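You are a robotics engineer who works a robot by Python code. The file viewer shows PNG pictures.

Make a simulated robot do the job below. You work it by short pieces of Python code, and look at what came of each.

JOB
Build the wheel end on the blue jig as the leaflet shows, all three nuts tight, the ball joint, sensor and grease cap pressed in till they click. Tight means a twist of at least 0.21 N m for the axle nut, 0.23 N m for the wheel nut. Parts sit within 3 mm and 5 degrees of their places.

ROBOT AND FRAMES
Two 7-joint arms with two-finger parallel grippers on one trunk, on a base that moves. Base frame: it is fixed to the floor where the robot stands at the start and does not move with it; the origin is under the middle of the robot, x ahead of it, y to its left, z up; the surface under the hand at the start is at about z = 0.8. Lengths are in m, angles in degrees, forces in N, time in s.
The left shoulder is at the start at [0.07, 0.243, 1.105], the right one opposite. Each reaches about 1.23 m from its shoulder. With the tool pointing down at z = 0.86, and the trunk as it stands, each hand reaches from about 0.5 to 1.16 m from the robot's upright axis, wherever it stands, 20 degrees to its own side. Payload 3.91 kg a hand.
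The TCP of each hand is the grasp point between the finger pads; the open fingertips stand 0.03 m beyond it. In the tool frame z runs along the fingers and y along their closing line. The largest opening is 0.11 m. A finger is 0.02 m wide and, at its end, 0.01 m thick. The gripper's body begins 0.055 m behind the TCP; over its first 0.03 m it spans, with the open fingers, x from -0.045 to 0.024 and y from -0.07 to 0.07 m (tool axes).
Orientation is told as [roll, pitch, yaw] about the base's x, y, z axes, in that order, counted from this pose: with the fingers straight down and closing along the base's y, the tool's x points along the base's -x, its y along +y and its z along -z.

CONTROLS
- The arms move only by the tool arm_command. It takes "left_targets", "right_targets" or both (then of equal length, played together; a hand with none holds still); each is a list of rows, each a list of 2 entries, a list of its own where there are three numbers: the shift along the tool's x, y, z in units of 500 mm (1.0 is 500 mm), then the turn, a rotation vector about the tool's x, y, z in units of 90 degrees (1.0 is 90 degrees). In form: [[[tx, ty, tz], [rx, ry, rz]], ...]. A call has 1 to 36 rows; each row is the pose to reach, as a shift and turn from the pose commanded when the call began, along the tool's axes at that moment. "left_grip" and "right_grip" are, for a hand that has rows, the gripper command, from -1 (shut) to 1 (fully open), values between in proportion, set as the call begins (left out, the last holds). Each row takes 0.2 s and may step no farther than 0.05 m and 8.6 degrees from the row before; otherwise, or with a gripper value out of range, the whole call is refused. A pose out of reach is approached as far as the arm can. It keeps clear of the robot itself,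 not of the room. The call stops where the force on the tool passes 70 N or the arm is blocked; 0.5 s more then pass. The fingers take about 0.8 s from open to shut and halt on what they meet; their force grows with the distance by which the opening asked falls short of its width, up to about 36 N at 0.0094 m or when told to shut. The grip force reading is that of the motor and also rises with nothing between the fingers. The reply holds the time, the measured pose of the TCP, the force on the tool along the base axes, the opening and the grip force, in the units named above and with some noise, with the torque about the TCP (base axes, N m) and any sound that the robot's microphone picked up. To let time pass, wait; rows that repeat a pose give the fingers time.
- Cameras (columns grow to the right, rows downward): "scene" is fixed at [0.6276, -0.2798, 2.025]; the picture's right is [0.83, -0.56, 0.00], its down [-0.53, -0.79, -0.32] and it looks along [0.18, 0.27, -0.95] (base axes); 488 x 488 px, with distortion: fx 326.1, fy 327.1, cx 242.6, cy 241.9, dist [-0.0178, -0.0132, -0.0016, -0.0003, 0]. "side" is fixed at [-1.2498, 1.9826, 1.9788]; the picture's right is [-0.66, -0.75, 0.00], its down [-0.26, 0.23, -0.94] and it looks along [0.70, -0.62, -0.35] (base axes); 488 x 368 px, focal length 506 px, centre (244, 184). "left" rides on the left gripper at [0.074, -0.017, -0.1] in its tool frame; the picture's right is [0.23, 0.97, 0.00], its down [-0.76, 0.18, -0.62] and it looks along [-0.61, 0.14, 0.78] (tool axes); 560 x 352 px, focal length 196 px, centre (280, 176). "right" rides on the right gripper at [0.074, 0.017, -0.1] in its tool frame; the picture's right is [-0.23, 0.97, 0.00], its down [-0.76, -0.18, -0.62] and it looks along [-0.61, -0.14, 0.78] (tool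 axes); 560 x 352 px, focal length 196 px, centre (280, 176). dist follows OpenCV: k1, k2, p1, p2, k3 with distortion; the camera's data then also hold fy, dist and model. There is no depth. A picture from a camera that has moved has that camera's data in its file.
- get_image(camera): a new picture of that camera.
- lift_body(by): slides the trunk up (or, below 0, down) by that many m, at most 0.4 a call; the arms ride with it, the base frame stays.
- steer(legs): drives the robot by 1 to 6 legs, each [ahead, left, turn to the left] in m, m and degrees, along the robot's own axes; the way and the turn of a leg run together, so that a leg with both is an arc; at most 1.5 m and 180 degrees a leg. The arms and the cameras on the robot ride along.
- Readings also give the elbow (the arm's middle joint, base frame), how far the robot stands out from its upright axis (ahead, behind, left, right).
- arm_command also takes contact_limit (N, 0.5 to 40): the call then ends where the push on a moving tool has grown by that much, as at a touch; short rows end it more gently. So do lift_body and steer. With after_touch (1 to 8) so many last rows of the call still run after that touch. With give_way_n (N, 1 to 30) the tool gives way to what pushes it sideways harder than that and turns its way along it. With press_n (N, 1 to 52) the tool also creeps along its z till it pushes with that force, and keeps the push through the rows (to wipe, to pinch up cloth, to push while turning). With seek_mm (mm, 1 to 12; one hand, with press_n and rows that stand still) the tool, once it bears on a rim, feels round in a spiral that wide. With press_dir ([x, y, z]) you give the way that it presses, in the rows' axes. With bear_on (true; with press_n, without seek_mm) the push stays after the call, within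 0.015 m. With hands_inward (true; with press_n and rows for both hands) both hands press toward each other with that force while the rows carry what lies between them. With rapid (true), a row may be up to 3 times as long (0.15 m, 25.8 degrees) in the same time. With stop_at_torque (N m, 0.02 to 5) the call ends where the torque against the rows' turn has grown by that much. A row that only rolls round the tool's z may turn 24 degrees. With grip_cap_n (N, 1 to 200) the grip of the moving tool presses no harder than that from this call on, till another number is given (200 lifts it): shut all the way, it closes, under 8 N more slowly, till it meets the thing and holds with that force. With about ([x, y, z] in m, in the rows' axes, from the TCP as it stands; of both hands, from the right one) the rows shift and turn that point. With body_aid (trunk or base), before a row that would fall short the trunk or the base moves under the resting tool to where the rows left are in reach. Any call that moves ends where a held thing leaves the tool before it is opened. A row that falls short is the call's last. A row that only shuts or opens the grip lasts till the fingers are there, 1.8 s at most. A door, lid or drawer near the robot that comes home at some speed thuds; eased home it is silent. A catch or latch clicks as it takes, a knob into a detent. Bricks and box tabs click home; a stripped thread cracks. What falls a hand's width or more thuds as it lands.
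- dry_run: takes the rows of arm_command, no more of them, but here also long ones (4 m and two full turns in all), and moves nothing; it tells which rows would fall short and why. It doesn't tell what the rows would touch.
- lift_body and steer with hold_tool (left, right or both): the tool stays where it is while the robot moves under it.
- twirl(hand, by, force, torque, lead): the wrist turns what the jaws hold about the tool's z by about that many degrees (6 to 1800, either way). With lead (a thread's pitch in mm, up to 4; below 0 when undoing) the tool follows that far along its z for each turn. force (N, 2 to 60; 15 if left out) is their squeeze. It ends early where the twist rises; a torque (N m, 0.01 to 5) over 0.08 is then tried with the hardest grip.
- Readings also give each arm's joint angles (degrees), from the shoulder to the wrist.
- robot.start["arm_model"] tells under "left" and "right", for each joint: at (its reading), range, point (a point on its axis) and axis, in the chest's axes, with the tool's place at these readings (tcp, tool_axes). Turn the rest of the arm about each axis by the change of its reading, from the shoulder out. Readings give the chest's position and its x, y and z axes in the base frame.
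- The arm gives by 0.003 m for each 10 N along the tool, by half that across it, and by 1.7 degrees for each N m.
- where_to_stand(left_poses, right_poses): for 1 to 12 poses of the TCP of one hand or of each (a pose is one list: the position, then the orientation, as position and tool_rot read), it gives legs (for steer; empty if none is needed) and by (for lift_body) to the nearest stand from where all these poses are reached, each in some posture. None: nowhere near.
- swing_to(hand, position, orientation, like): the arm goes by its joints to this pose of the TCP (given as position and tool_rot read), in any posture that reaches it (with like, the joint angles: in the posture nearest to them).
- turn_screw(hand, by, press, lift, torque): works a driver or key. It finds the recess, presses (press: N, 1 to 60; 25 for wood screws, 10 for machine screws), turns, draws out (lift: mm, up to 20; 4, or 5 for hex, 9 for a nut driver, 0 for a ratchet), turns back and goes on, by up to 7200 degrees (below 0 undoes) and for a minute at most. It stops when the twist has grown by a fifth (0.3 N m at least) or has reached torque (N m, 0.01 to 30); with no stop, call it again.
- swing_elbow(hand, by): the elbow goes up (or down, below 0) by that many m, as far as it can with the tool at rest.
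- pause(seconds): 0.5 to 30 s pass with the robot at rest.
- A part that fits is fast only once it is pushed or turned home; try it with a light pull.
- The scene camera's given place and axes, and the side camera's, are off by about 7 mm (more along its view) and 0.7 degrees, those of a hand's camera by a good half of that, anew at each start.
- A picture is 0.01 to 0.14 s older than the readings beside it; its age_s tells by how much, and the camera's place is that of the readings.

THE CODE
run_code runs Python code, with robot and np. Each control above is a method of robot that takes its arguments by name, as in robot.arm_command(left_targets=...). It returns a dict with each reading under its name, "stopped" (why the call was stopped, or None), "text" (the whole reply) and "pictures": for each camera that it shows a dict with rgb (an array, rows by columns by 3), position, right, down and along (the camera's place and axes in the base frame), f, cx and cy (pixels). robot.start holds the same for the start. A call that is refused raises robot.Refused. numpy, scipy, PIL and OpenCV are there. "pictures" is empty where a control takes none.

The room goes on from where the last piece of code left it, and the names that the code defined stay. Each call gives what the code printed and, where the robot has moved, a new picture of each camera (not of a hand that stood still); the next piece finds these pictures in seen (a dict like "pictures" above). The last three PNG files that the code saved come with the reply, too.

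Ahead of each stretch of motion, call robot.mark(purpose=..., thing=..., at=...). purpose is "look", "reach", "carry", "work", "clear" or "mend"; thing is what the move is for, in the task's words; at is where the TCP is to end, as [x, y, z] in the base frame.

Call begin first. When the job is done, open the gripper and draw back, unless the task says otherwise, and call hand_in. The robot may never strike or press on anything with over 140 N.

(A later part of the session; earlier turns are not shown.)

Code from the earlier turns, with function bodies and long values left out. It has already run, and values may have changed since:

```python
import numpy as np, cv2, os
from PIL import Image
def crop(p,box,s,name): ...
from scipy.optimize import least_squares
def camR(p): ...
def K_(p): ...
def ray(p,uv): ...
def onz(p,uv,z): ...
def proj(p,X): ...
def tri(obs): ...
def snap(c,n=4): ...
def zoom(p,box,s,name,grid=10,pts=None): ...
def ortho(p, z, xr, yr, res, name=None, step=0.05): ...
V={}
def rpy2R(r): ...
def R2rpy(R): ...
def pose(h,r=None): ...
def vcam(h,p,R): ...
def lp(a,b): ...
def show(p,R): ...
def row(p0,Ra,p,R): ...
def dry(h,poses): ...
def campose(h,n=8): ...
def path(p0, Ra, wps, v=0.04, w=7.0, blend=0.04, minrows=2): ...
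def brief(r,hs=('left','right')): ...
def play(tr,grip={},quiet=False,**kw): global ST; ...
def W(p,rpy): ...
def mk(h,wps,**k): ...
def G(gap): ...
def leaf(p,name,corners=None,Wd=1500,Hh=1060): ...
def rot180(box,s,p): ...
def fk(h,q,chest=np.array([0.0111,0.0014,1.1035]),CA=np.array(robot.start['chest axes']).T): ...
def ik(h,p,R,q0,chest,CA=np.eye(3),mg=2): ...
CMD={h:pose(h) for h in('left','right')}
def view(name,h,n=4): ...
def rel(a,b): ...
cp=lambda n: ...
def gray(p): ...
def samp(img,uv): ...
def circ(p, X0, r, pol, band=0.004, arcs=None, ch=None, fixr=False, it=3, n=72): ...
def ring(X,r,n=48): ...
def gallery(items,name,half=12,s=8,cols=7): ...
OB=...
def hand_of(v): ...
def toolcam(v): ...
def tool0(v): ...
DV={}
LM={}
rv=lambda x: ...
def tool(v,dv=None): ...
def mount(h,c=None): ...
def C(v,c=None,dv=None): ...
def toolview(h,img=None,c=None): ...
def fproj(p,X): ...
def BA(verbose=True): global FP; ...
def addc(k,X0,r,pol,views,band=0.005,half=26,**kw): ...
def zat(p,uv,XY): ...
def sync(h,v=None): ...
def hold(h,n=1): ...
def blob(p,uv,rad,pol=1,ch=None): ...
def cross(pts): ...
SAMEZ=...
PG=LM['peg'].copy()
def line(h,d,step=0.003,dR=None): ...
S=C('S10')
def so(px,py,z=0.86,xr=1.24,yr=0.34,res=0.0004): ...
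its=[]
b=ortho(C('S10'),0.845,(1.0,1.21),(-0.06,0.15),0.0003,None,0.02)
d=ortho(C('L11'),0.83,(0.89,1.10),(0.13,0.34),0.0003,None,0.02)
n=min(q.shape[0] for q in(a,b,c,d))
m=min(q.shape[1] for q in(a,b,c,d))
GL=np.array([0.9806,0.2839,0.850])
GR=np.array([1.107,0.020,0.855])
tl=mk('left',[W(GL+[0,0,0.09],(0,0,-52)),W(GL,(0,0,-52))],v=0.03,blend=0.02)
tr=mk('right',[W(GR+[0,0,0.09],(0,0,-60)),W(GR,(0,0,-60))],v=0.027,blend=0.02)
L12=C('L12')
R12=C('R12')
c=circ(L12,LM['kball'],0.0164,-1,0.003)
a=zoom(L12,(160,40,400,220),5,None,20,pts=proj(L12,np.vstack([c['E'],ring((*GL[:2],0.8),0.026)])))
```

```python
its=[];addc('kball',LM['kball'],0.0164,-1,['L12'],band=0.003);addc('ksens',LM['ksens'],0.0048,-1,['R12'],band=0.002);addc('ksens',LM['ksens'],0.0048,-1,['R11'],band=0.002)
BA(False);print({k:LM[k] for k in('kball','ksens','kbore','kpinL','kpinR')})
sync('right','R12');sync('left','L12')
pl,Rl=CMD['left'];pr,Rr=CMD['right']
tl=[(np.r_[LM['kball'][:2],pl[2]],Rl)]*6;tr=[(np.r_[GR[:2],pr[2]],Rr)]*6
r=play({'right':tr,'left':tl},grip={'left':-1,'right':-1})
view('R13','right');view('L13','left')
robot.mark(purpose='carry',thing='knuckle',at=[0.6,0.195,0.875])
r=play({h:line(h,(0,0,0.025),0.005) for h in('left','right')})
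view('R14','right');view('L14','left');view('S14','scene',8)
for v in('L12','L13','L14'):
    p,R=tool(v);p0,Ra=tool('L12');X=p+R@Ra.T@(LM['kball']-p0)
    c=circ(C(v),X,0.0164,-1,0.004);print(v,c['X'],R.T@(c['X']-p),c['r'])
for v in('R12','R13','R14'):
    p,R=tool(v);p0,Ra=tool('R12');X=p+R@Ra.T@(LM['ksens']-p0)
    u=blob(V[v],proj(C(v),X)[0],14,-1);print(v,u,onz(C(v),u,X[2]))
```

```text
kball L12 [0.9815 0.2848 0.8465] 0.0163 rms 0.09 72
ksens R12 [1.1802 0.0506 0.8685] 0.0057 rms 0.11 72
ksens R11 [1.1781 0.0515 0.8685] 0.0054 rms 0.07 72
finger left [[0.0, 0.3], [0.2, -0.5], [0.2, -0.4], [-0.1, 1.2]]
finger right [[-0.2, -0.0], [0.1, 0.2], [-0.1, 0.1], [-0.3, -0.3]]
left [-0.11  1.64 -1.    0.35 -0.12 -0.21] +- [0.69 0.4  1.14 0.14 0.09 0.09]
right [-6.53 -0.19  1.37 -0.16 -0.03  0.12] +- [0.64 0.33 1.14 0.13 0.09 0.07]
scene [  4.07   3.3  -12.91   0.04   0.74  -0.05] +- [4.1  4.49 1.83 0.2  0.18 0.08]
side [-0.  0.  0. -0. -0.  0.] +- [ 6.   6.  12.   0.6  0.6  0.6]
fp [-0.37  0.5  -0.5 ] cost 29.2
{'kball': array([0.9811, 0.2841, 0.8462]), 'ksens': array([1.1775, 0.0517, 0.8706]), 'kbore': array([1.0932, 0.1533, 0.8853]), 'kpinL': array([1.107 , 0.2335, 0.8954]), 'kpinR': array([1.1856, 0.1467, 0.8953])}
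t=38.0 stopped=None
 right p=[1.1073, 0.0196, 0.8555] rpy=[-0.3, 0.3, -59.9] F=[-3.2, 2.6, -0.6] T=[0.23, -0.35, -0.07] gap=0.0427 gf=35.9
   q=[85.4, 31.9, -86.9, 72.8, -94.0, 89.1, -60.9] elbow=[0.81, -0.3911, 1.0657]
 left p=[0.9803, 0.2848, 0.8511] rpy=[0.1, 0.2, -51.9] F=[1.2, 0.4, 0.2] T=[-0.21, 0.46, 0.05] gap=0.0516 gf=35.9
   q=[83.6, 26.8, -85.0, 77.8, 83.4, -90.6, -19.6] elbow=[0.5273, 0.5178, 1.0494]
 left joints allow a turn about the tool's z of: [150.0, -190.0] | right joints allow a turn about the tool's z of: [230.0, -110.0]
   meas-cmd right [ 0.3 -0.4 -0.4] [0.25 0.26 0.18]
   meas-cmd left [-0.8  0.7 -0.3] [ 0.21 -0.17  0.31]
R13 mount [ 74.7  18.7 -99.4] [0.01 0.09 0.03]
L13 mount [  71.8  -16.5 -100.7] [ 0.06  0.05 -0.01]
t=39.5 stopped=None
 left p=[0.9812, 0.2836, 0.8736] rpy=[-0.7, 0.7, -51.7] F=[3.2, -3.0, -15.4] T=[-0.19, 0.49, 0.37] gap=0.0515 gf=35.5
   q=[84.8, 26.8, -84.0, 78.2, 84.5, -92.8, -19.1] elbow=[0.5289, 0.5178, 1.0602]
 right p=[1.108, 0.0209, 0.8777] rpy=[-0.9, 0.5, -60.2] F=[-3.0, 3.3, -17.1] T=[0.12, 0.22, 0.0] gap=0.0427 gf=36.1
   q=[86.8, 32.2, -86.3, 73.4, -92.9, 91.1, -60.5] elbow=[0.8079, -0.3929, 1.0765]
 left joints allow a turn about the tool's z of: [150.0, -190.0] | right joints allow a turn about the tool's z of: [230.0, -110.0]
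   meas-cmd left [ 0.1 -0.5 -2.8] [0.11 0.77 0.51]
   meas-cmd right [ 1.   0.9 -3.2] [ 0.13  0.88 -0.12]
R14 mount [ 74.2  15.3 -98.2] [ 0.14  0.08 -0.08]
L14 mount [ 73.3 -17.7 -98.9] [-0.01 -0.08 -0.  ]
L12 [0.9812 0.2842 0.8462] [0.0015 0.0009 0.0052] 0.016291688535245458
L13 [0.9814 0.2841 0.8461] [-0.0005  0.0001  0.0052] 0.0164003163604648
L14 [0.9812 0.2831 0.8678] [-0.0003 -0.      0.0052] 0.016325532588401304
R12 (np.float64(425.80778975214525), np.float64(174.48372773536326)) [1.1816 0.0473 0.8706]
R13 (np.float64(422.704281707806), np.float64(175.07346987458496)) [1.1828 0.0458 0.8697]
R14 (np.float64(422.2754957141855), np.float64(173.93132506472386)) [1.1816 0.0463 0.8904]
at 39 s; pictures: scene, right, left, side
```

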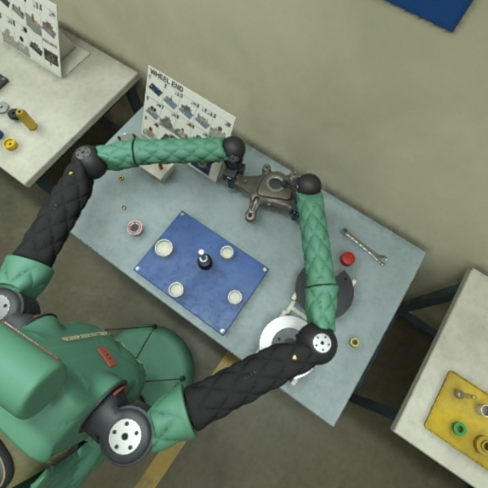

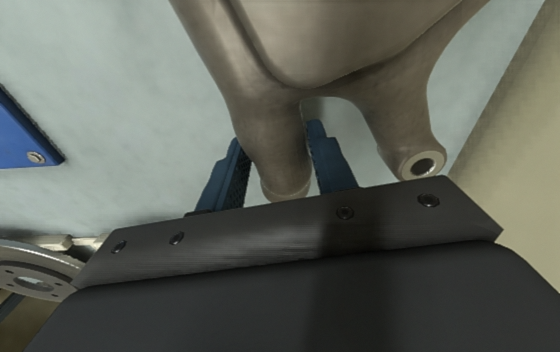

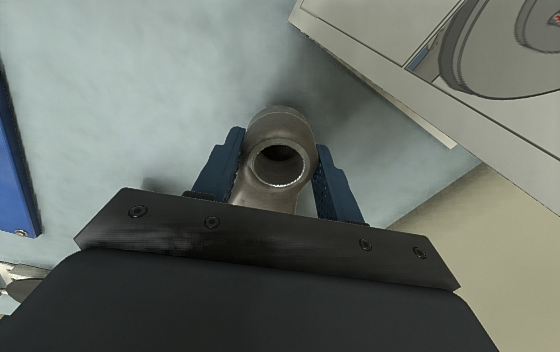

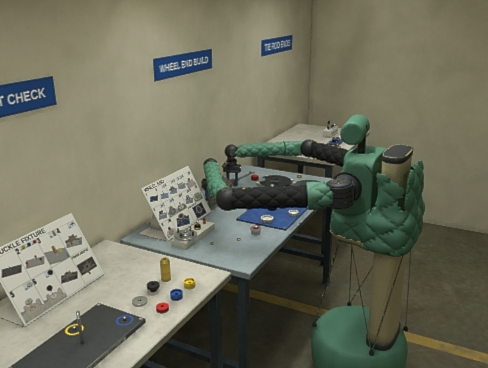

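```python
KB0=LM['kbore'].copy();K0={k:LM[k].copy() for k in('kball','ksens','kbore','kpinL','kpinR')}
def rigid(c0,wps,**k):
    # wps: (new place of point c0, rotation about it); returns rows for both hands
    T=path(c0,np.eye(3),wps,**k)
    return {h:[(c+Q@(CMD[h][0]-c0),Q@CMD[h][1]) for c,Q in T] for h in('left','right')}
c0=KB0+[0,0,0.025]
Q=rv([0,0,-4.05])@rv([0,-0.7,0])
wps=[(np.array([1.06,0.145,KB0[2]+0.11]),rv([0,0,-0.5])),(np.array([0.93,0.113,KB0[2]+0.195]),rv([0,-0.4,-2])),(np.array([PG[0],PG[1],KB0[2]+0.195]),Q),(np.array([PG[0],PG[1],KB0[2]+0.056]),Q)]
tr=rigid(c0,wps,v=0.026,blend=0.025);print(len(tr['left']))
a={h+'_targets':[row(*CMD[h],p,R) for p,R in tr[h]] for h in tr}
d=robot.dry_run(**a)['text'];print(d)
if d.startswith('every'):
    r=play(tr)
    view('R15','right');view('L15','left');view('S15','scene',8)
    zoom(C('L15'),(0,0,560,230),2.6,'a.png',20);zoom(C('R15'),(0,0,560,230),2.6,'b.png',20);zoom(V['S15'],(130,180,290,340),7,'c.png',10)
```

```text
25
every row is in reach
t=44.9 stopped=None
 left p=[0.5997, 0.1948, 0.9034] rpy=[-0.3, -0.5, -55.0] F=[2.6, -5.9, -14.3] T=[-0.41, 0.28, 0.77] gap=0.0513 gf=35.0
   q=[83.3, 48.5, -82.7, 135.1, 88.0, -94.0, 13.0] elbow=[0.3671, 0.6407, 1.059]
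 right p=[0.708, -0.077, 0.9108] rpy=[-0.2, 0.2, -64.5] F=[-4.6, 5.6, -18.0] T=[0.22, 0.37, -0.29] gap=0.0426 gf=36.3
   q=[86.9, 53.1, -85.6, 134.1, -90.3, 92.6, -16.1] elbow=[0.7401, -0.5762, 1.0857]
 left joints allow a turn about the tool's z of: [180.0, -160.0] | right joints allow a turn about the tool's z of: [190.0, -150.0]
   meas-cmd left [-0.4 -0.6 -2.7] [-0.56  0.46  1.25]
   meas-cmd right [ 1.  -0.1 -1.3] [ 0.28  0.81 -0.37]
R15 mount [ 72.8  16.3 -98. ] [-0.04  0.12  0.1 ]
L15 mount [ 74.2 -16.8 -99.6] [-0.03 -0.19  0.  ]
at 45 s; pictures: scene, right, left, side, a.png, b.png, c.png
```

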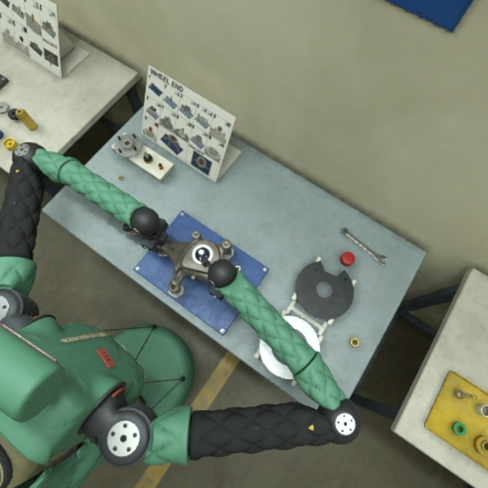

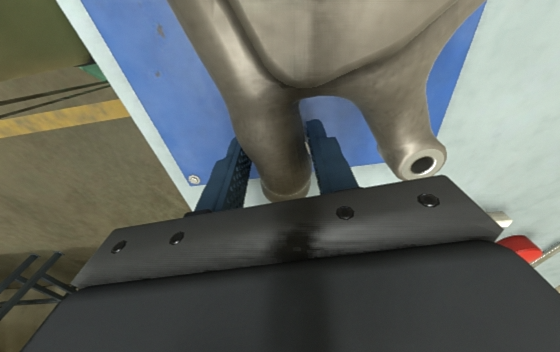

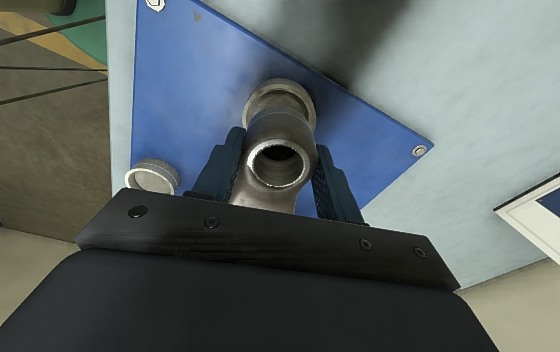

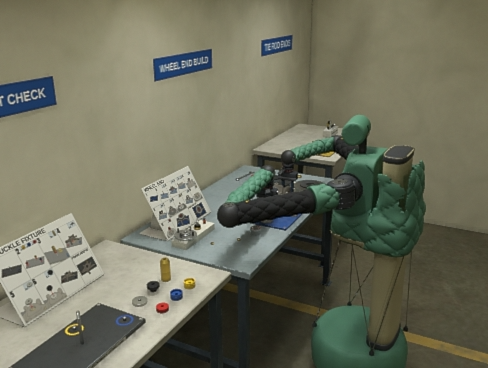

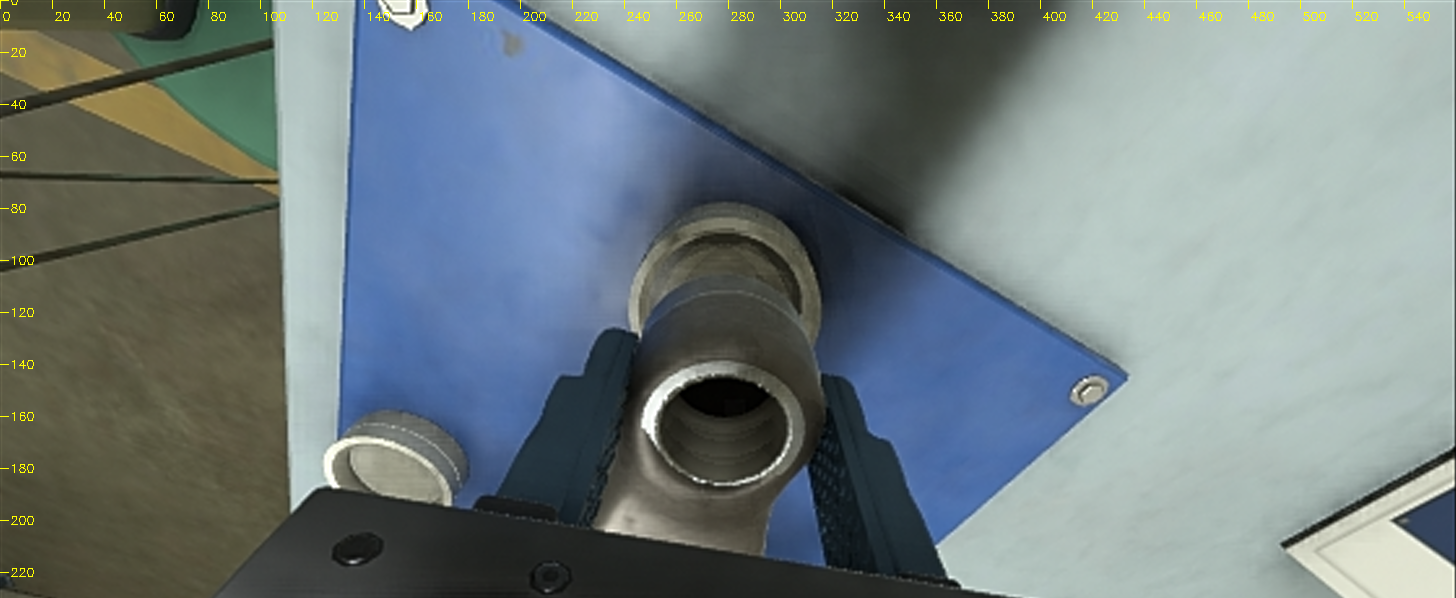

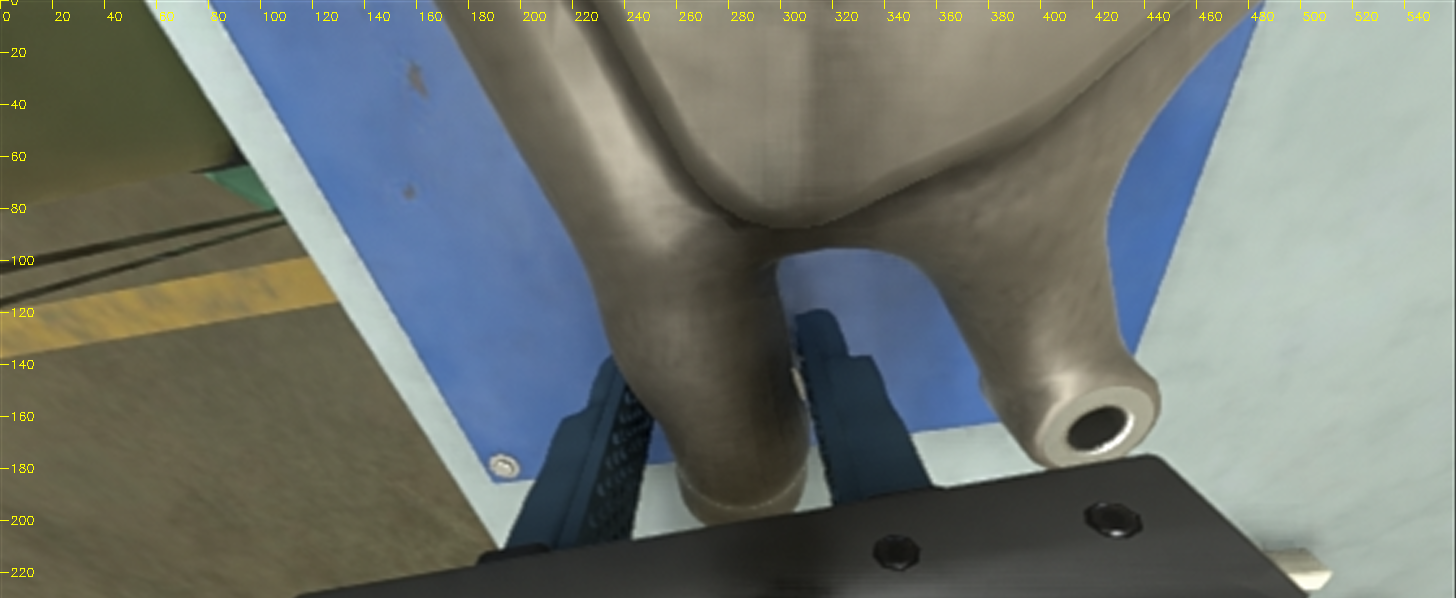

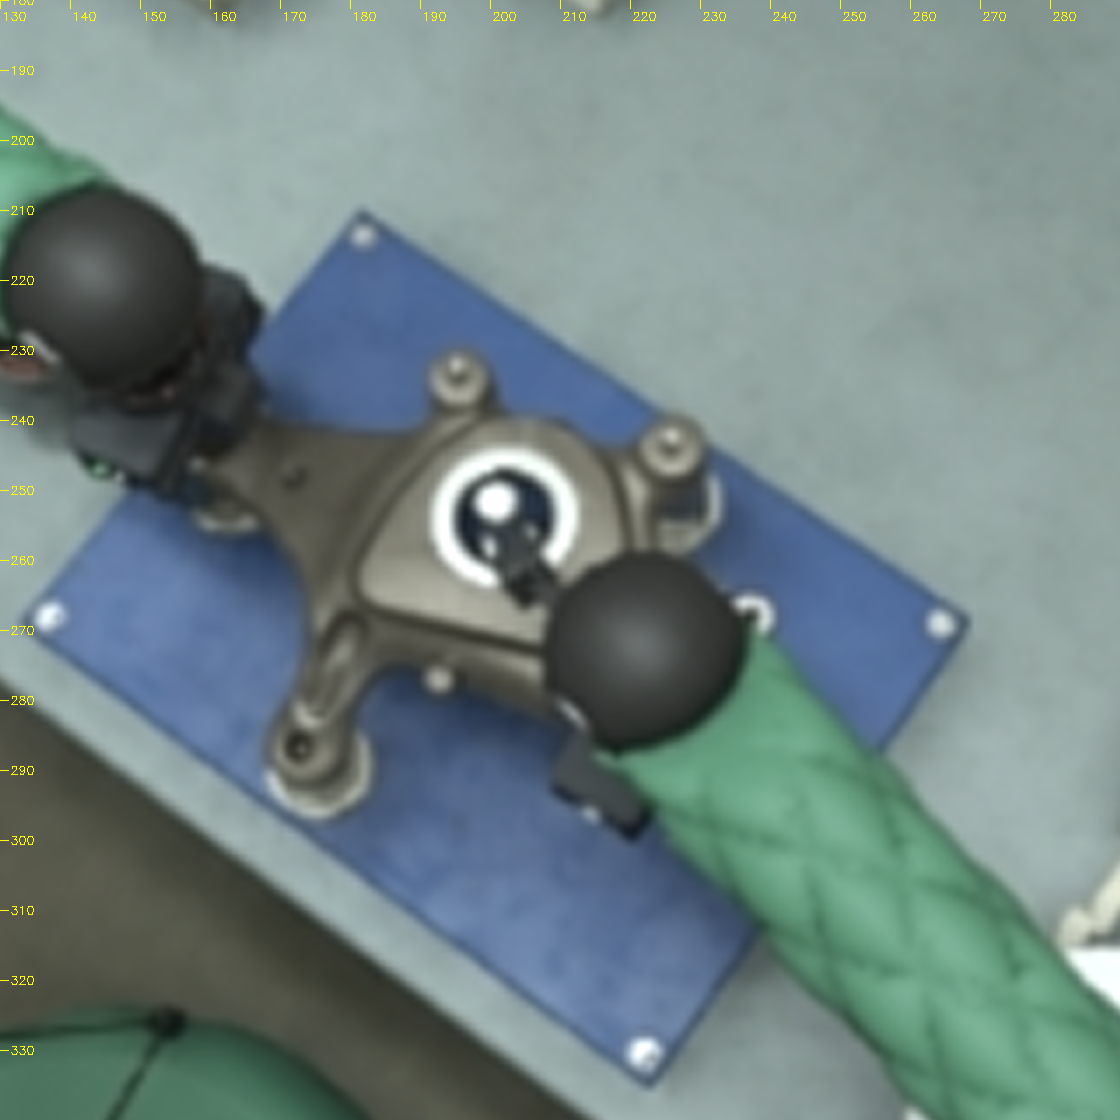

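```python
its=[]
addc('cupL',LM['cupL'],0.0343,1,['L15'],band=0.003,ch=[1,0,0],arcs=[(40,230)]);addc('cupN',LM['cupN'],0.0273,1,['L15'],band=0.003,ch=[1,0,0],arcs=[(20,250)])
OB['sFL']['L15']=(418.8,150.2);OB['sNR']['R15']=(193.8,179.2)
BA(False)
print(DV['L15'],DV['R15'])
K0['ktie']=tri([(C('S10'),np.array((249.7,216.7))),(C('R2'),np.array((345.9,135.6))),(C('R7'),np.array((394.5,176.5)))]);print(K0['ktie']);K0['ktie']=K0['ktie'][0]
for k in('kball','ksens','kbore','kpinL','kpinR'): K0[k]=LM[k].copy()
L15,R15,S15=C('L15'),C('R15'),C('S15')
cb=circ(L15,(0.6,0.195,0.898),0.0164,-1,0.004);cs=circ(R15,onz(R15,(422,164.5),0.925),0.0055,-1,0.002);cr=circ(S15,onz(S15,(202.1,254),0.939),0.037,1,0.004)
print(cb['r'],cs['r'],cr['r'])
obs=[('kball',L15,cb['uv'],0.3),('ksens',R15,cs['uv'],0.4),('kbore',S15,cr['uv'],0.2),('kpinL',S15,(195.5,233.0),0.3),('kpinR',S15,(226,243.5),0.3),('ktie',S15,(172.7,286.8),0.4)]
def kfit(obs,x0,zpri):
    def T(x,X): return KB0+x[:3]+rv(x[3:])@(X-KB0)
    def f(x): return np.r_[np.concatenate([(proj(p,T(x,K0[k]))[0]-uv)/s for k,p,uv,s in obs]),[(T(x,K0[k])[2]-z)/s for k,z,s in zpri],x[3:5]/0.7]
    s=least_squares(f,x0,x_scale=[.001]*3+[.1]*3);print(s.fun.round(1));return s.x,lambda X:T(s.x,X)
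zb=tool('L15')[0][2]-0.0052
x,T=kfit(obs,np.r_[PG[:2]-KB0[:2],0.054,0,0,-4],[('kball',zb,0.0007)]);print(x)
foot={'cupL':np.r_[K0['kball'][:2],0.8],'cupN':np.r_[K0['ktie'][:2],0.8],'cupF':np.r_[K0['kpinR'][:2],0.8],'cupR':np.array([1.1264,-0.019,0.8])}
for k in foot: print(k,((T(foot[k])-LM[k])*1000).round(1))
print('bore',((T(K0['kbore'])-LM['peg'])*1000).round(1))
for z in(0.822,0.825):
    c=circ(C('L11'),(*LM['cupF'][:2],z),0.02,0,0.002,arcs=[(-150,-30)],fixr=True);print(z,c['X']-LM['cupF'])
c=circ(C('L11'),LM['cupF'],0.02,-1,0.002,arcs=[(-150,-30)]);print(c['X']-LM['cupF'],c['r'])
```

```text
cupL L15 [0.5988 0.1949 0.8315] 0.034 rms 0.09 36
cupN L15 [0.5558 0.0275 0.8315] 0.027 rms 0.15 46
finger left [[0.1, 0.3], [0.2, -0.5], [0.1, -0.3], [-0.2, 1.3]]
finger right [[-0.2, -0.0], [0.1, 0.2], [-0.1, 0.1], [-0.2, -0.3]]
left [ 0.11  1.53 -1.33  0.41 -0.08 -0.22] +- [0.66 0.37 1.11 0.12 0.08 0.08]
right [-6.36 -0.13  1.21 -0.12 -0.03  0.1 ] +- [0.64 0.33 1.12 0.12 0.09 0.07]
scene [  3.83   4.07 -13.66   0.06   0.73  -0.08] +- [4.06 4.53 1.79 0.2  0.18 0.08]
side [-0.  0.  0.  0. -0.  0.] +- [ 6.   6.  12.   0.6  0.6  0.6]
fp [-0.33  0.73 -0.13] cost 32.0
[ 0.5874  0.3164  0.1413  0.0107 -0.0197  0.06  ] [ 0.4669  0.1281 -0.2906  0.0214 -0.032   0.0175]
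(array([0.9489, 0.1134, 0.8326]), [array([-0. ,  0.4]), array([0.2, 0.5]), array([ 0.3, -0.3])])
0.01691120857224504 0.005425042396147003 0.0364285949588063
[-0.3  0.7 -0.9  0.   0.4  0.  -2.1 -2.2 -0.1 -4.7  0.5 -0.3 -1.5 -0.9 -0.1]
[-0.39   -0.0978  0.0527 -0.6113 -0.0678 -4.262 ]
cupL [ 1.6 -1.8 19.7]
cupN [-0.2 -2.1 21.4]
cupF [ 0.9 -3.  21.4]
cupR [ 0.1 -2.4 23.1]
bore [  1.   -1.3 116.9]
0.822 [ 0.0002  0.001  -0.0094]
0.825 [ 0.0011  0.0012 -0.0064]
[0.0006 0.0002 0.    ] 0.021132149616157836
at 45 s; pictures: none, as the robot has not moved
```

```python
c0=T(K0['kbore'])*[1,1,0]+[0,0,0.88]
Q=rv([0.5,0,0.15]);d=np.array([-0.0006,0.002,0])
Ts=[(c0+d*min(1,(i+1)/3)+[0,0,-0.003*(i+1)],rv(np.array([0.5,0,0.15])*min(1,(i+1)/3))) for i in range(12)]
tr={h:[(c+Q@(CMD[h][0]-c0),Q@CMD[h][1]) for c,Q in Ts] for h in('left','right')}
r=play(tr,contact_limit=13)
```

```text
t=48.0 stopped=stopped in row 12 (right hand): the force on the tool changed by as much as was asked; the commanded pose now lies on the row's line, as far along as the tool got
 left p=[0.6002, 0.1979, 0.874] rpy=[0.0, -0.1, -54.8] F=[1.5, 0.5, -12.3] T=[0.1, -0.44, 0.24] gap=0.0513 gf=35.5
   q=[81.1, 48.6, -84.2, 134.9, 84.6, -93.4, 12.7] elbow=[0.3613, 0.6409, 1.043]
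 right p=[0.7066, -0.0751, 0.8791] rpy=[0.0, 0.4, -64.4] F=[-0.3, -0.3, -10.4] T=[0.26, -0.45, 0.11] gap=0.0426 gf=36.4
   q=[84.4, 52.9, -86.9, 133.8, -93.9, 91.0, -16.4] elbow=[0.7408, -0.5771, 1.0667]
 left joints allow a turn about the tool's z of: [180.0, -160.0] | right joints allow a turn about the tool's z of: [190.0, -150.0] | stopped in row 12 (right hand): the force on the tool changed by as much as was asked; the commanded pose now lies on the row's line, as far along as the tool got
   meas-cmd left [0. 0. 0.] [0. 0. 0.]
   meas-cmd right [0. 0. 0.] [0. 0. 0.]
at 48 s; pictures: scene, right, left, side
```

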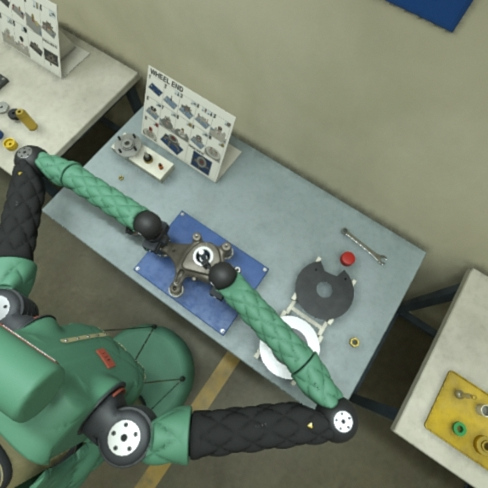

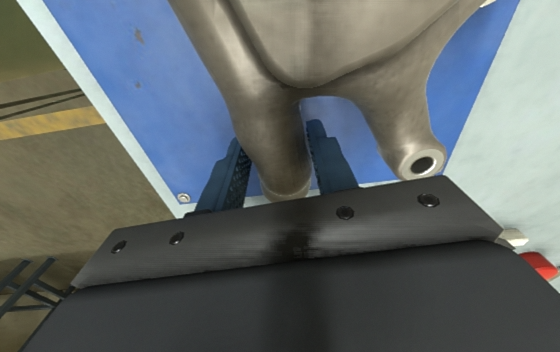

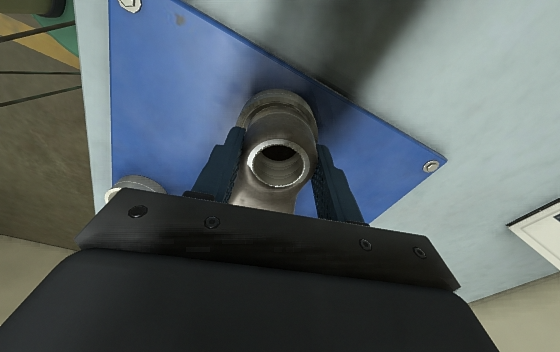

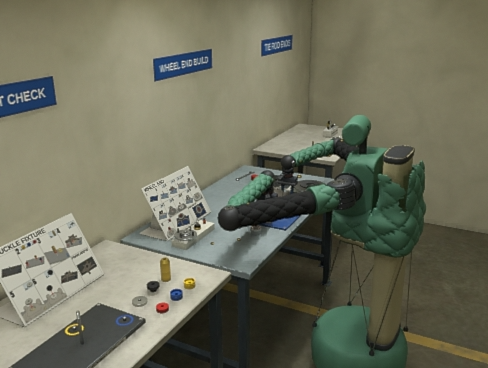

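```python
view('R16','right');view('L16','left');view('S16','scene',8)
L16,R16,S16=C('L16'),C('R16'),C('S16')
cb=circ(L16,(0.6,0.197,0.869),0.0164,-1,0.004);cs=circ(R16,onz(R16,(422,164.5),0.894),0.0055,-1,0.002);cr=circ(S16,(*PG[:2],0.9085),0.0365,1,0.004)
print(cb['X'],cs['X'],cr['X'],cr['r'])
obs=[('kball',L16,cb['uv'],0.3),('ksens',R16,cs['uv'],0.4),('kbore',S16,cr['uv'],0.2)]
x,T=kfit(obs,np.r_[PG[:2]-KB0[:2],0.023,0,0,-4],[('kball',tool('L16')[0][2]-0.0052,0.0007),('ksens',tool('R16')[0][2]+0.014,0.001)]);print(x)
for k in foot: print(k,((T(foot[k])-LM[k])*1000).round(1))
KJ={k:T(K0[k]) for k in K0};print(KJ)
a=zoom(V['L0'],(290,55,470,135),7,None,10);b=zoom(V['L7'],(345,0,525,110),7,None,10)
Image.fromarray(np.vstack([a,b])).save('a.png')
zoom(V['L3'],(380,0,560,130),7,'b.png',10)
a=zoom(V['S16'],(105,125,180,245),8,None,10);b=zoom(V['D0'],(165,200,240,320),8,None,10)
Image.fromarray(np.hstack([a,b])).save('c.png')
```

```text
R16 mount [  74.8   18.4 -100.4] [-0.07  0.06 -0.03]
L16 mount [  73.   -16.3 -101.2] [-0.11 -0.15  0.06]
[0.6009 0.1972 0.869 ] [ 0.7791 -0.0491  0.894 ] [0.703  0.058  0.9085] 0.036531182584458026
[-0.1  0.3 -0.1 -0.2 -0.3 -0.3 -0.5  0.4  0.1  0. ]
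[-0.39   -0.0952  0.023   0.0547  0.0002 -4.2976]
cupL [ 1.6  1.9 -8.4]
cupN [-0.3  1.6 -8.5]
cupF [ 0.8  0.5 -8.5]
cupR [-0.1  1.2 -8.7]
{'kball': array([0.6009, 0.1972, 0.8691]), 'ksens': array([ 0.7793, -0.0491,  0.8938]), 'kbore': array([0.7029, 0.0584, 0.9083]), 'kpinL': array([0.7227, 0.1372, 0.9182]), 'kpinR': array([0.7947, 0.0449, 0.918 ]), 'ktie': array([0.5562, 0.0292, 0.8556])}
at 48 s; pictures: a.png, b.png, c.png
```

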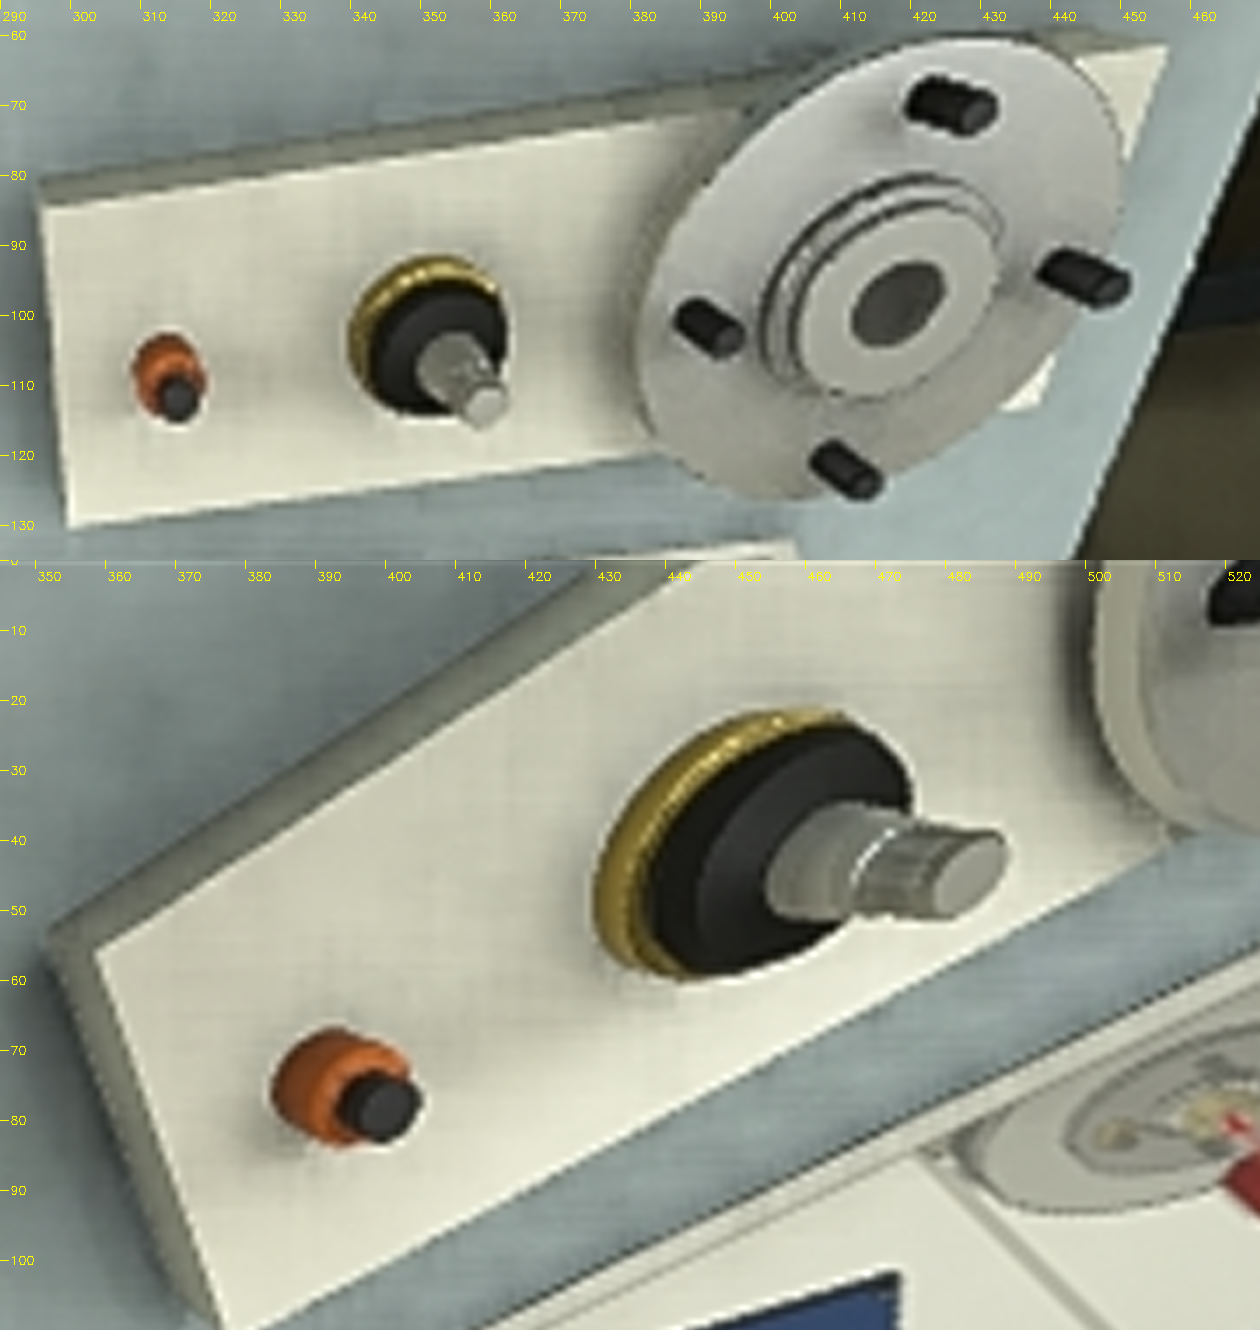

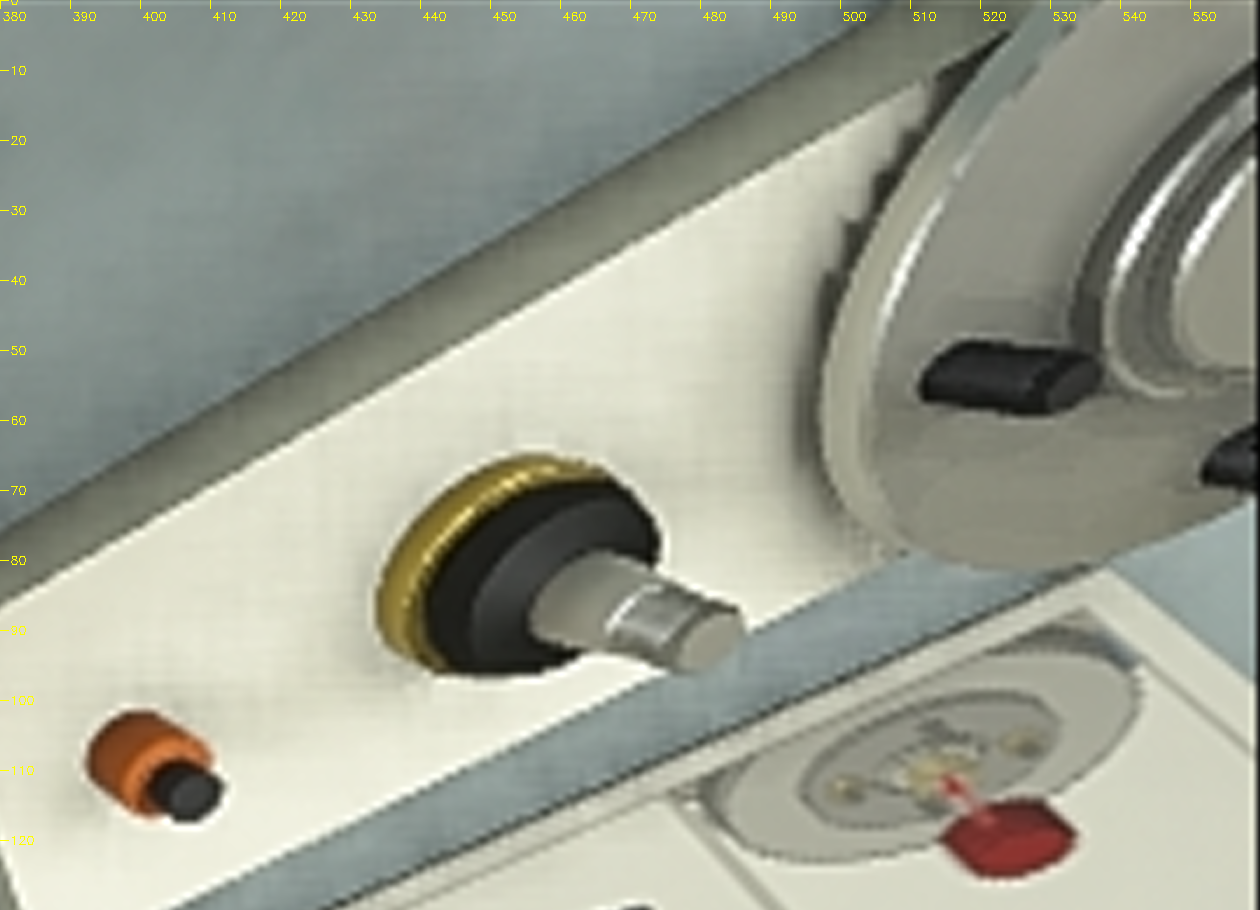

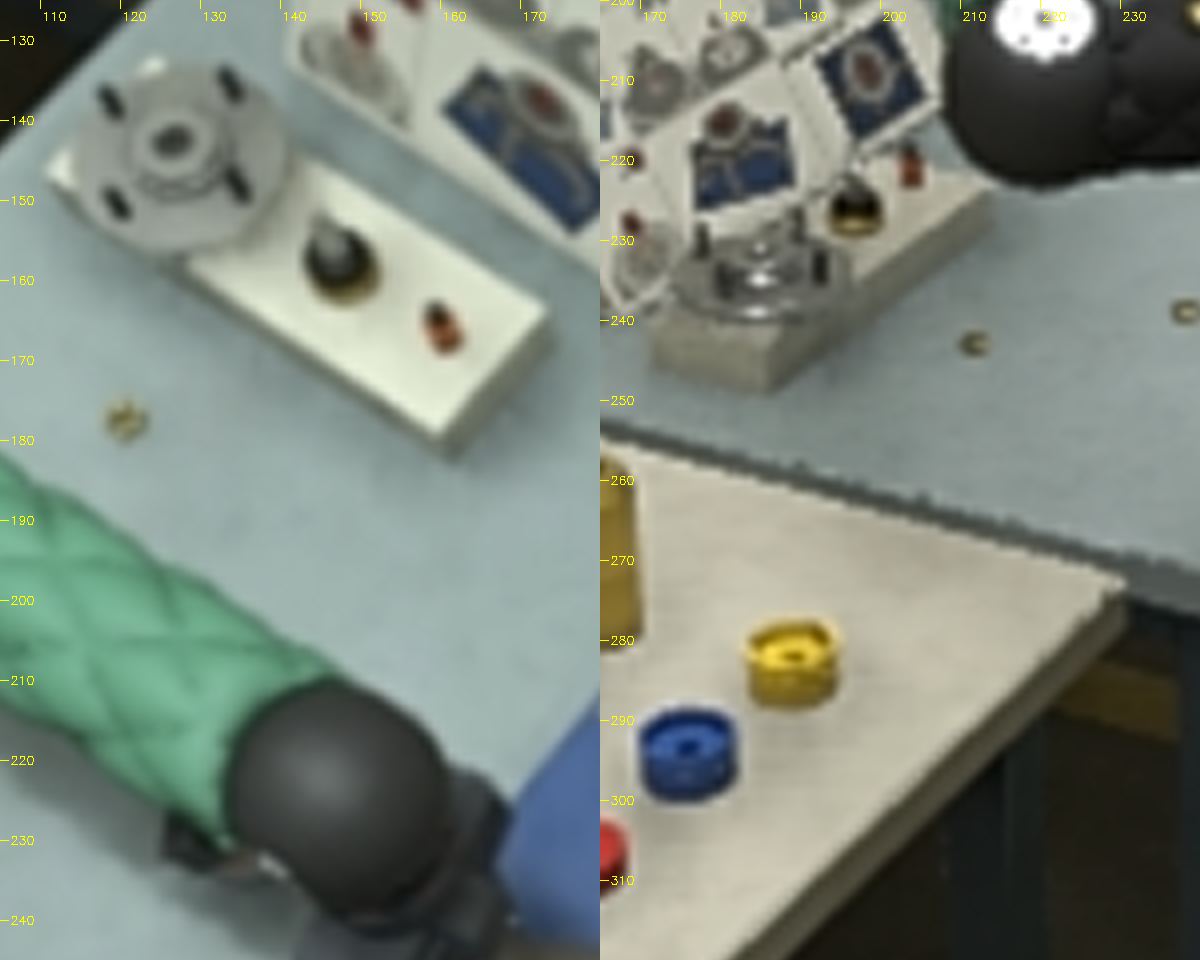

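```python
for v in('S11','S12','S14','S16'):
    c=circ(C(v),(*PG[:2],0.963),0.01,1,0.003);print(v,'axle top',c['X'],c['r'],c['rms'])
c=circ(C('S14'),(*PG[:2],0.811),0.0274,-1,0.003,arcs=[(190,330)],fixr=True);print('foot',c['X'])
c=circ(C('L10'),(*PG[:2],0.811),0.0274,-1,0.003,arcs=[(20,160)],fixr=True);print('foot',c['X'])
OB['sens']['L7']=(399.8,77.8)
OB['bj']={'L0':(359.4,112.6),'L3':(481.2,90.7),'L7':(483.4,44.3)}
OB['hubC']={'L0':(418.3,98.3),'S16':(126.5,142.7)}
OB['hsR']={'L0':(393.5,103.6),'L3':(533.3,54.8),'S16':(133.5,146.6)}
OB['hsF']={'L0':(413.2,124),'S16':(132.8,134.2)}
OB['hsL']={'L0':(448.6,96.3),'S16':(118.1,136.4)}
OB['hsN']={'L0':(429.8,71),'S16':(118.9,149.2)}
OB['rackNR']['L7']=(358.6,56.8)
SAMEZ.append(['hsR','hsF','hsL','hsN'])
BA(False)
for k in('sens','bj','hubC','hsR','hsF','hsL','hsN','rackNR'): print(k,LM[k])
zr=LM['rackNR'][2]
for v in('L0','L3','L7'):
    c=circ(C(v),(*LM['bj'][:2],zr),0.022,-1,0.003,arcs=[(200,330)],ch=[0,0,1]);print(v,'bj flange',c['X'],c['r'])
    c=circ(C(v),(*LM['sens'][:2],zr),0.008,-1,0.003,arcs=[(190,330)],ch=[0,0,1]);print(v,'sens',c['X'],c['r'])
P_=[ring((*LM['bj'][:2],z),r) for z,r in[(zr,0.0215),(zr+0.005,0.0215),(zr+0.014,0.018),(zr+0.02,0.0085),(zr+0.032,0.0075),(LM['bj'][2],0.006)]]+[ring((*LM['sens'][:2],z),r) for z,r in[(zr,0.008),(zr+0.018,0.008),(LM['sens'][2],0.005)]]
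zoom(V['L7'],(370,10,500,95),10,'a.png',10,pts=proj(C('L7'),np.vstack(P_)))
```

```text
S11 axle top [0.7016 0.057  0.963 ] 0.00916418413274249 0.00018172328184045457
S12 axle top [0.7016 0.057  0.963 ] 0.009176059504384052 0.00017466005586059402
S14 axle top [0.7017 0.057  0.963 ] 0.009148934829234878 0.00017936258656761888
S16 axle top [0.7016 0.0561 0.963 ] 0.008887726201963177 0.00038255211534218934
foot [0.7025 0.0576 0.811 ]
foot [0.7014 0.0574 0.811 ]
finger left [[0.0, 0.3], [0.2, -0.5], [0.1, -0.3], [-0.2, 1.3]]
finger right [[-0.2, -0.0], [0.1, 0.2], [-0.1, 0.1], [-0.2, -0.3]]
left [ 0.1   1.56 -1.32  0.41 -0.09 -0.23] +- [0.65 0.37 1.1  0.12 0.08 0.08]
right [-6.38 -0.12  1.23 -0.11 -0.04  0.1 ] +- [0.64 0.33 1.12 0.12 0.09 0.07]
scene [  4.87   3.8  -13.79   0.05   0.69  -0.05] +- [3.61 4.29 1.72 0.19 0.16 0.07]
side [-0.  0.  0.  0.  0.  0.] +- [ 6.   6.  12.   0.6  0.6  0.6]
fp [-0.33  0.72 -0.11] cost 37.6
sens [0.7637 0.5046 0.8634]
bj [0.7379 0.5693 0.8937]
hubC [0.6983 0.6698 0.867 ]
hsR [0.7144 0.6273 0.8765]
hsF [0.7393 0.6839 0.8765]
hsL [0.6825 0.7102 0.8765]
hsN [0.6568 0.6532 0.8765]
rackNR [0.734  0.4613 0.8342]
L0 bj flange [0.7331 0.5787 0.8342] 0.029787404572303066
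L0 sens [0.765  0.5061 0.8342] 0.009545054331188041
L3 bj flange [0.7362 0.5656 0.8342] 0.018331606984502882
L3 sens [0.7653 0.5063 0.8342] 0.009221919157973223
L7 bj flange [0.7363 0.5755 0.8342] 0.02504850287344027
L7 sens [0.7646 0.505  0.8342] 0.00848820503307129
at 48 s; pictures: a.png
```

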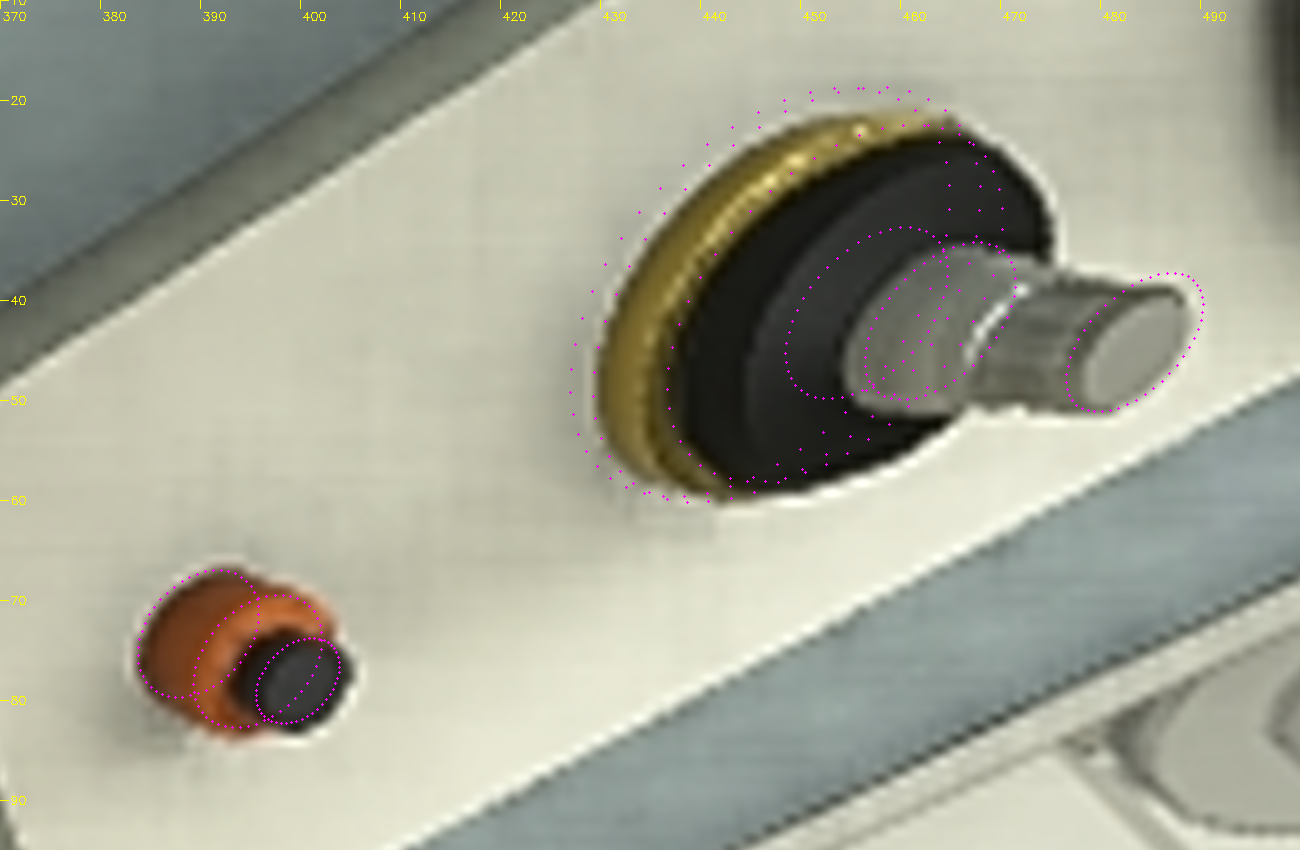

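```python
sync('right','R16');sync('left','L16')
r=play({h:line(h,(-0.0011,-0.001,-0.002),0.001) for h in('left','right')})
robot.mark(purpose='clear',thing='knuckle',at=list(CMD['left'][0]+[0,0,0.08]))
r=play({h:hold(h) for h in('left','right')},grip={'left':G(0.074),'right':G(0.06)},quiet=True)
view('R17','right');view('L17','left');sync('right','R17');sync('left','L17')
cb=circ(C('L17'),(0.6,0.197,0.869),0.0164,-1,0.004);cs=circ(C('R17'),(0.779,-0.05,0.8935),0.0055,-1,0.002);print(cb['X'],cs['X'])
BJ=LM['bj'].copy()
robot.mark(purpose='reach',thing='ball joint',at=[BJ[0],BJ[1],0.89])
pl,Rl=CMD['left'];pr,Rr=CMD['right']
tl=mk('left',[(pl+[0,0,0.09],Rl),W((BJ[0],BJ[1],0.975),(0,0,-40))],blend=0.035)
tr=mk('right',[(pr+[0,0,0.11],Rr),W((1.045,-0.245,0.98),(0,0,-52))],blend=0.035)
r=play({'left':tl,'right':tr})
view('R18','right');view('L18','left');view('S18','scene',8)
zoom(C('L18'),(120,0,480,220),4,'a.png',20,pts=proj(C('L18'),[LM[k] for k in LM]));zoom(C('R18'),(0,0,560,230),2.6,'b.png',20,pts=proj(C('R18'),[LM[k] for k in LM]))
```

```text
t=48.9 stopped=None
 left p=[0.5974, 0.1965, 0.8745] rpy=[0.1, 0.1, -54.8] F=[2.9, -1.9, -10.6] T=[-0.16, 0.15, 0.53] gap=0.0513 gf=34.6
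   q=[81.1, 48.4, -84.3, 135.1, 84.5, -93.6, 13.0] elbow=[0.3662, 0.6378, 1.0456]
 right p=[0.7062, -0.0753, 0.8792] rpy=[0.2, 0.5, -64.4] F=[-0.4, 6.2, -7.7] T=[0.03, 0.39, -0.21] gap=0.0426 gf=35.7
   q=[84.3, 53.1, -86.9, 134.1, -94.1, 90.7, -16.6] elbow=[0.74, -0.5765, 1.0654]
 left joints allow a turn about the tool's z of: [180.0, -160.0] | right joints allow a turn about the tool's z of: [190.0, -150.0]
   meas-cmd left [-2.4 -0.4  1.8] [0.26 0.07 0.05]
   meas-cmd right [0.5 0.1 1.8] [ 0.22 -0.12 -0.01]
R17 mount [ 73.1  16.5 -98.7] [ 0.07  0.21 -0.24]
L17 mount [  72.6  -16.9 -101.4] [-0.08 -0.02  0.11]
[0.598  0.1954 0.869 ] [ 0.7787 -0.0507  0.8935]
t=53.4 stopped=None
 left p=[0.7447, 0.5665, 0.9774] rpy=[0.8, -0.3, -41.5] F=[0.5, -0.4, 1.0] T=[0.01, -0.01, 0.02] gap=0.0745 gf=0.0
   q=[87.1, 61.5, -78.0, 98.9, 89.1, -98.5, -22.8] elbow=[0.2542, 0.6852, 1.0937]
 right p=[1.0459, -0.2443, 0.9834] rpy=[0.2, -0.7, -51.7] F=[-0.1, 0.7, 0.3] T=[0.02, 0.03, 0.02] gap=0.0597 gf=0.0
   q=[90.6, 58.5, -82.2, 93.9, -90.1, 97.8, -74.7] elbow=[0.7115, -0.6214, 1.1059]
 left joints allow a turn about the tool's z of: [140.0, -190.0] | right joints allow a turn about the tool's z of: [240.0, -90.0]
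   meas-cmd left [ 6.8 -2.8  2.4] [ 0.41 -0.75 -1.5 ]
   meas-cmd right [0.9 0.7 3.4] [-0.43 -0.59  0.3 ]
R18 mount [ 74.1  19.1 -99.2] [-0.07  0.27 -0.01]
L18 mount [  72.7  -18.3 -101.1] [-0.12 -0.11 -0.01]
at 53 s; pictures: scene, right, left, side, a.png, b.png
```

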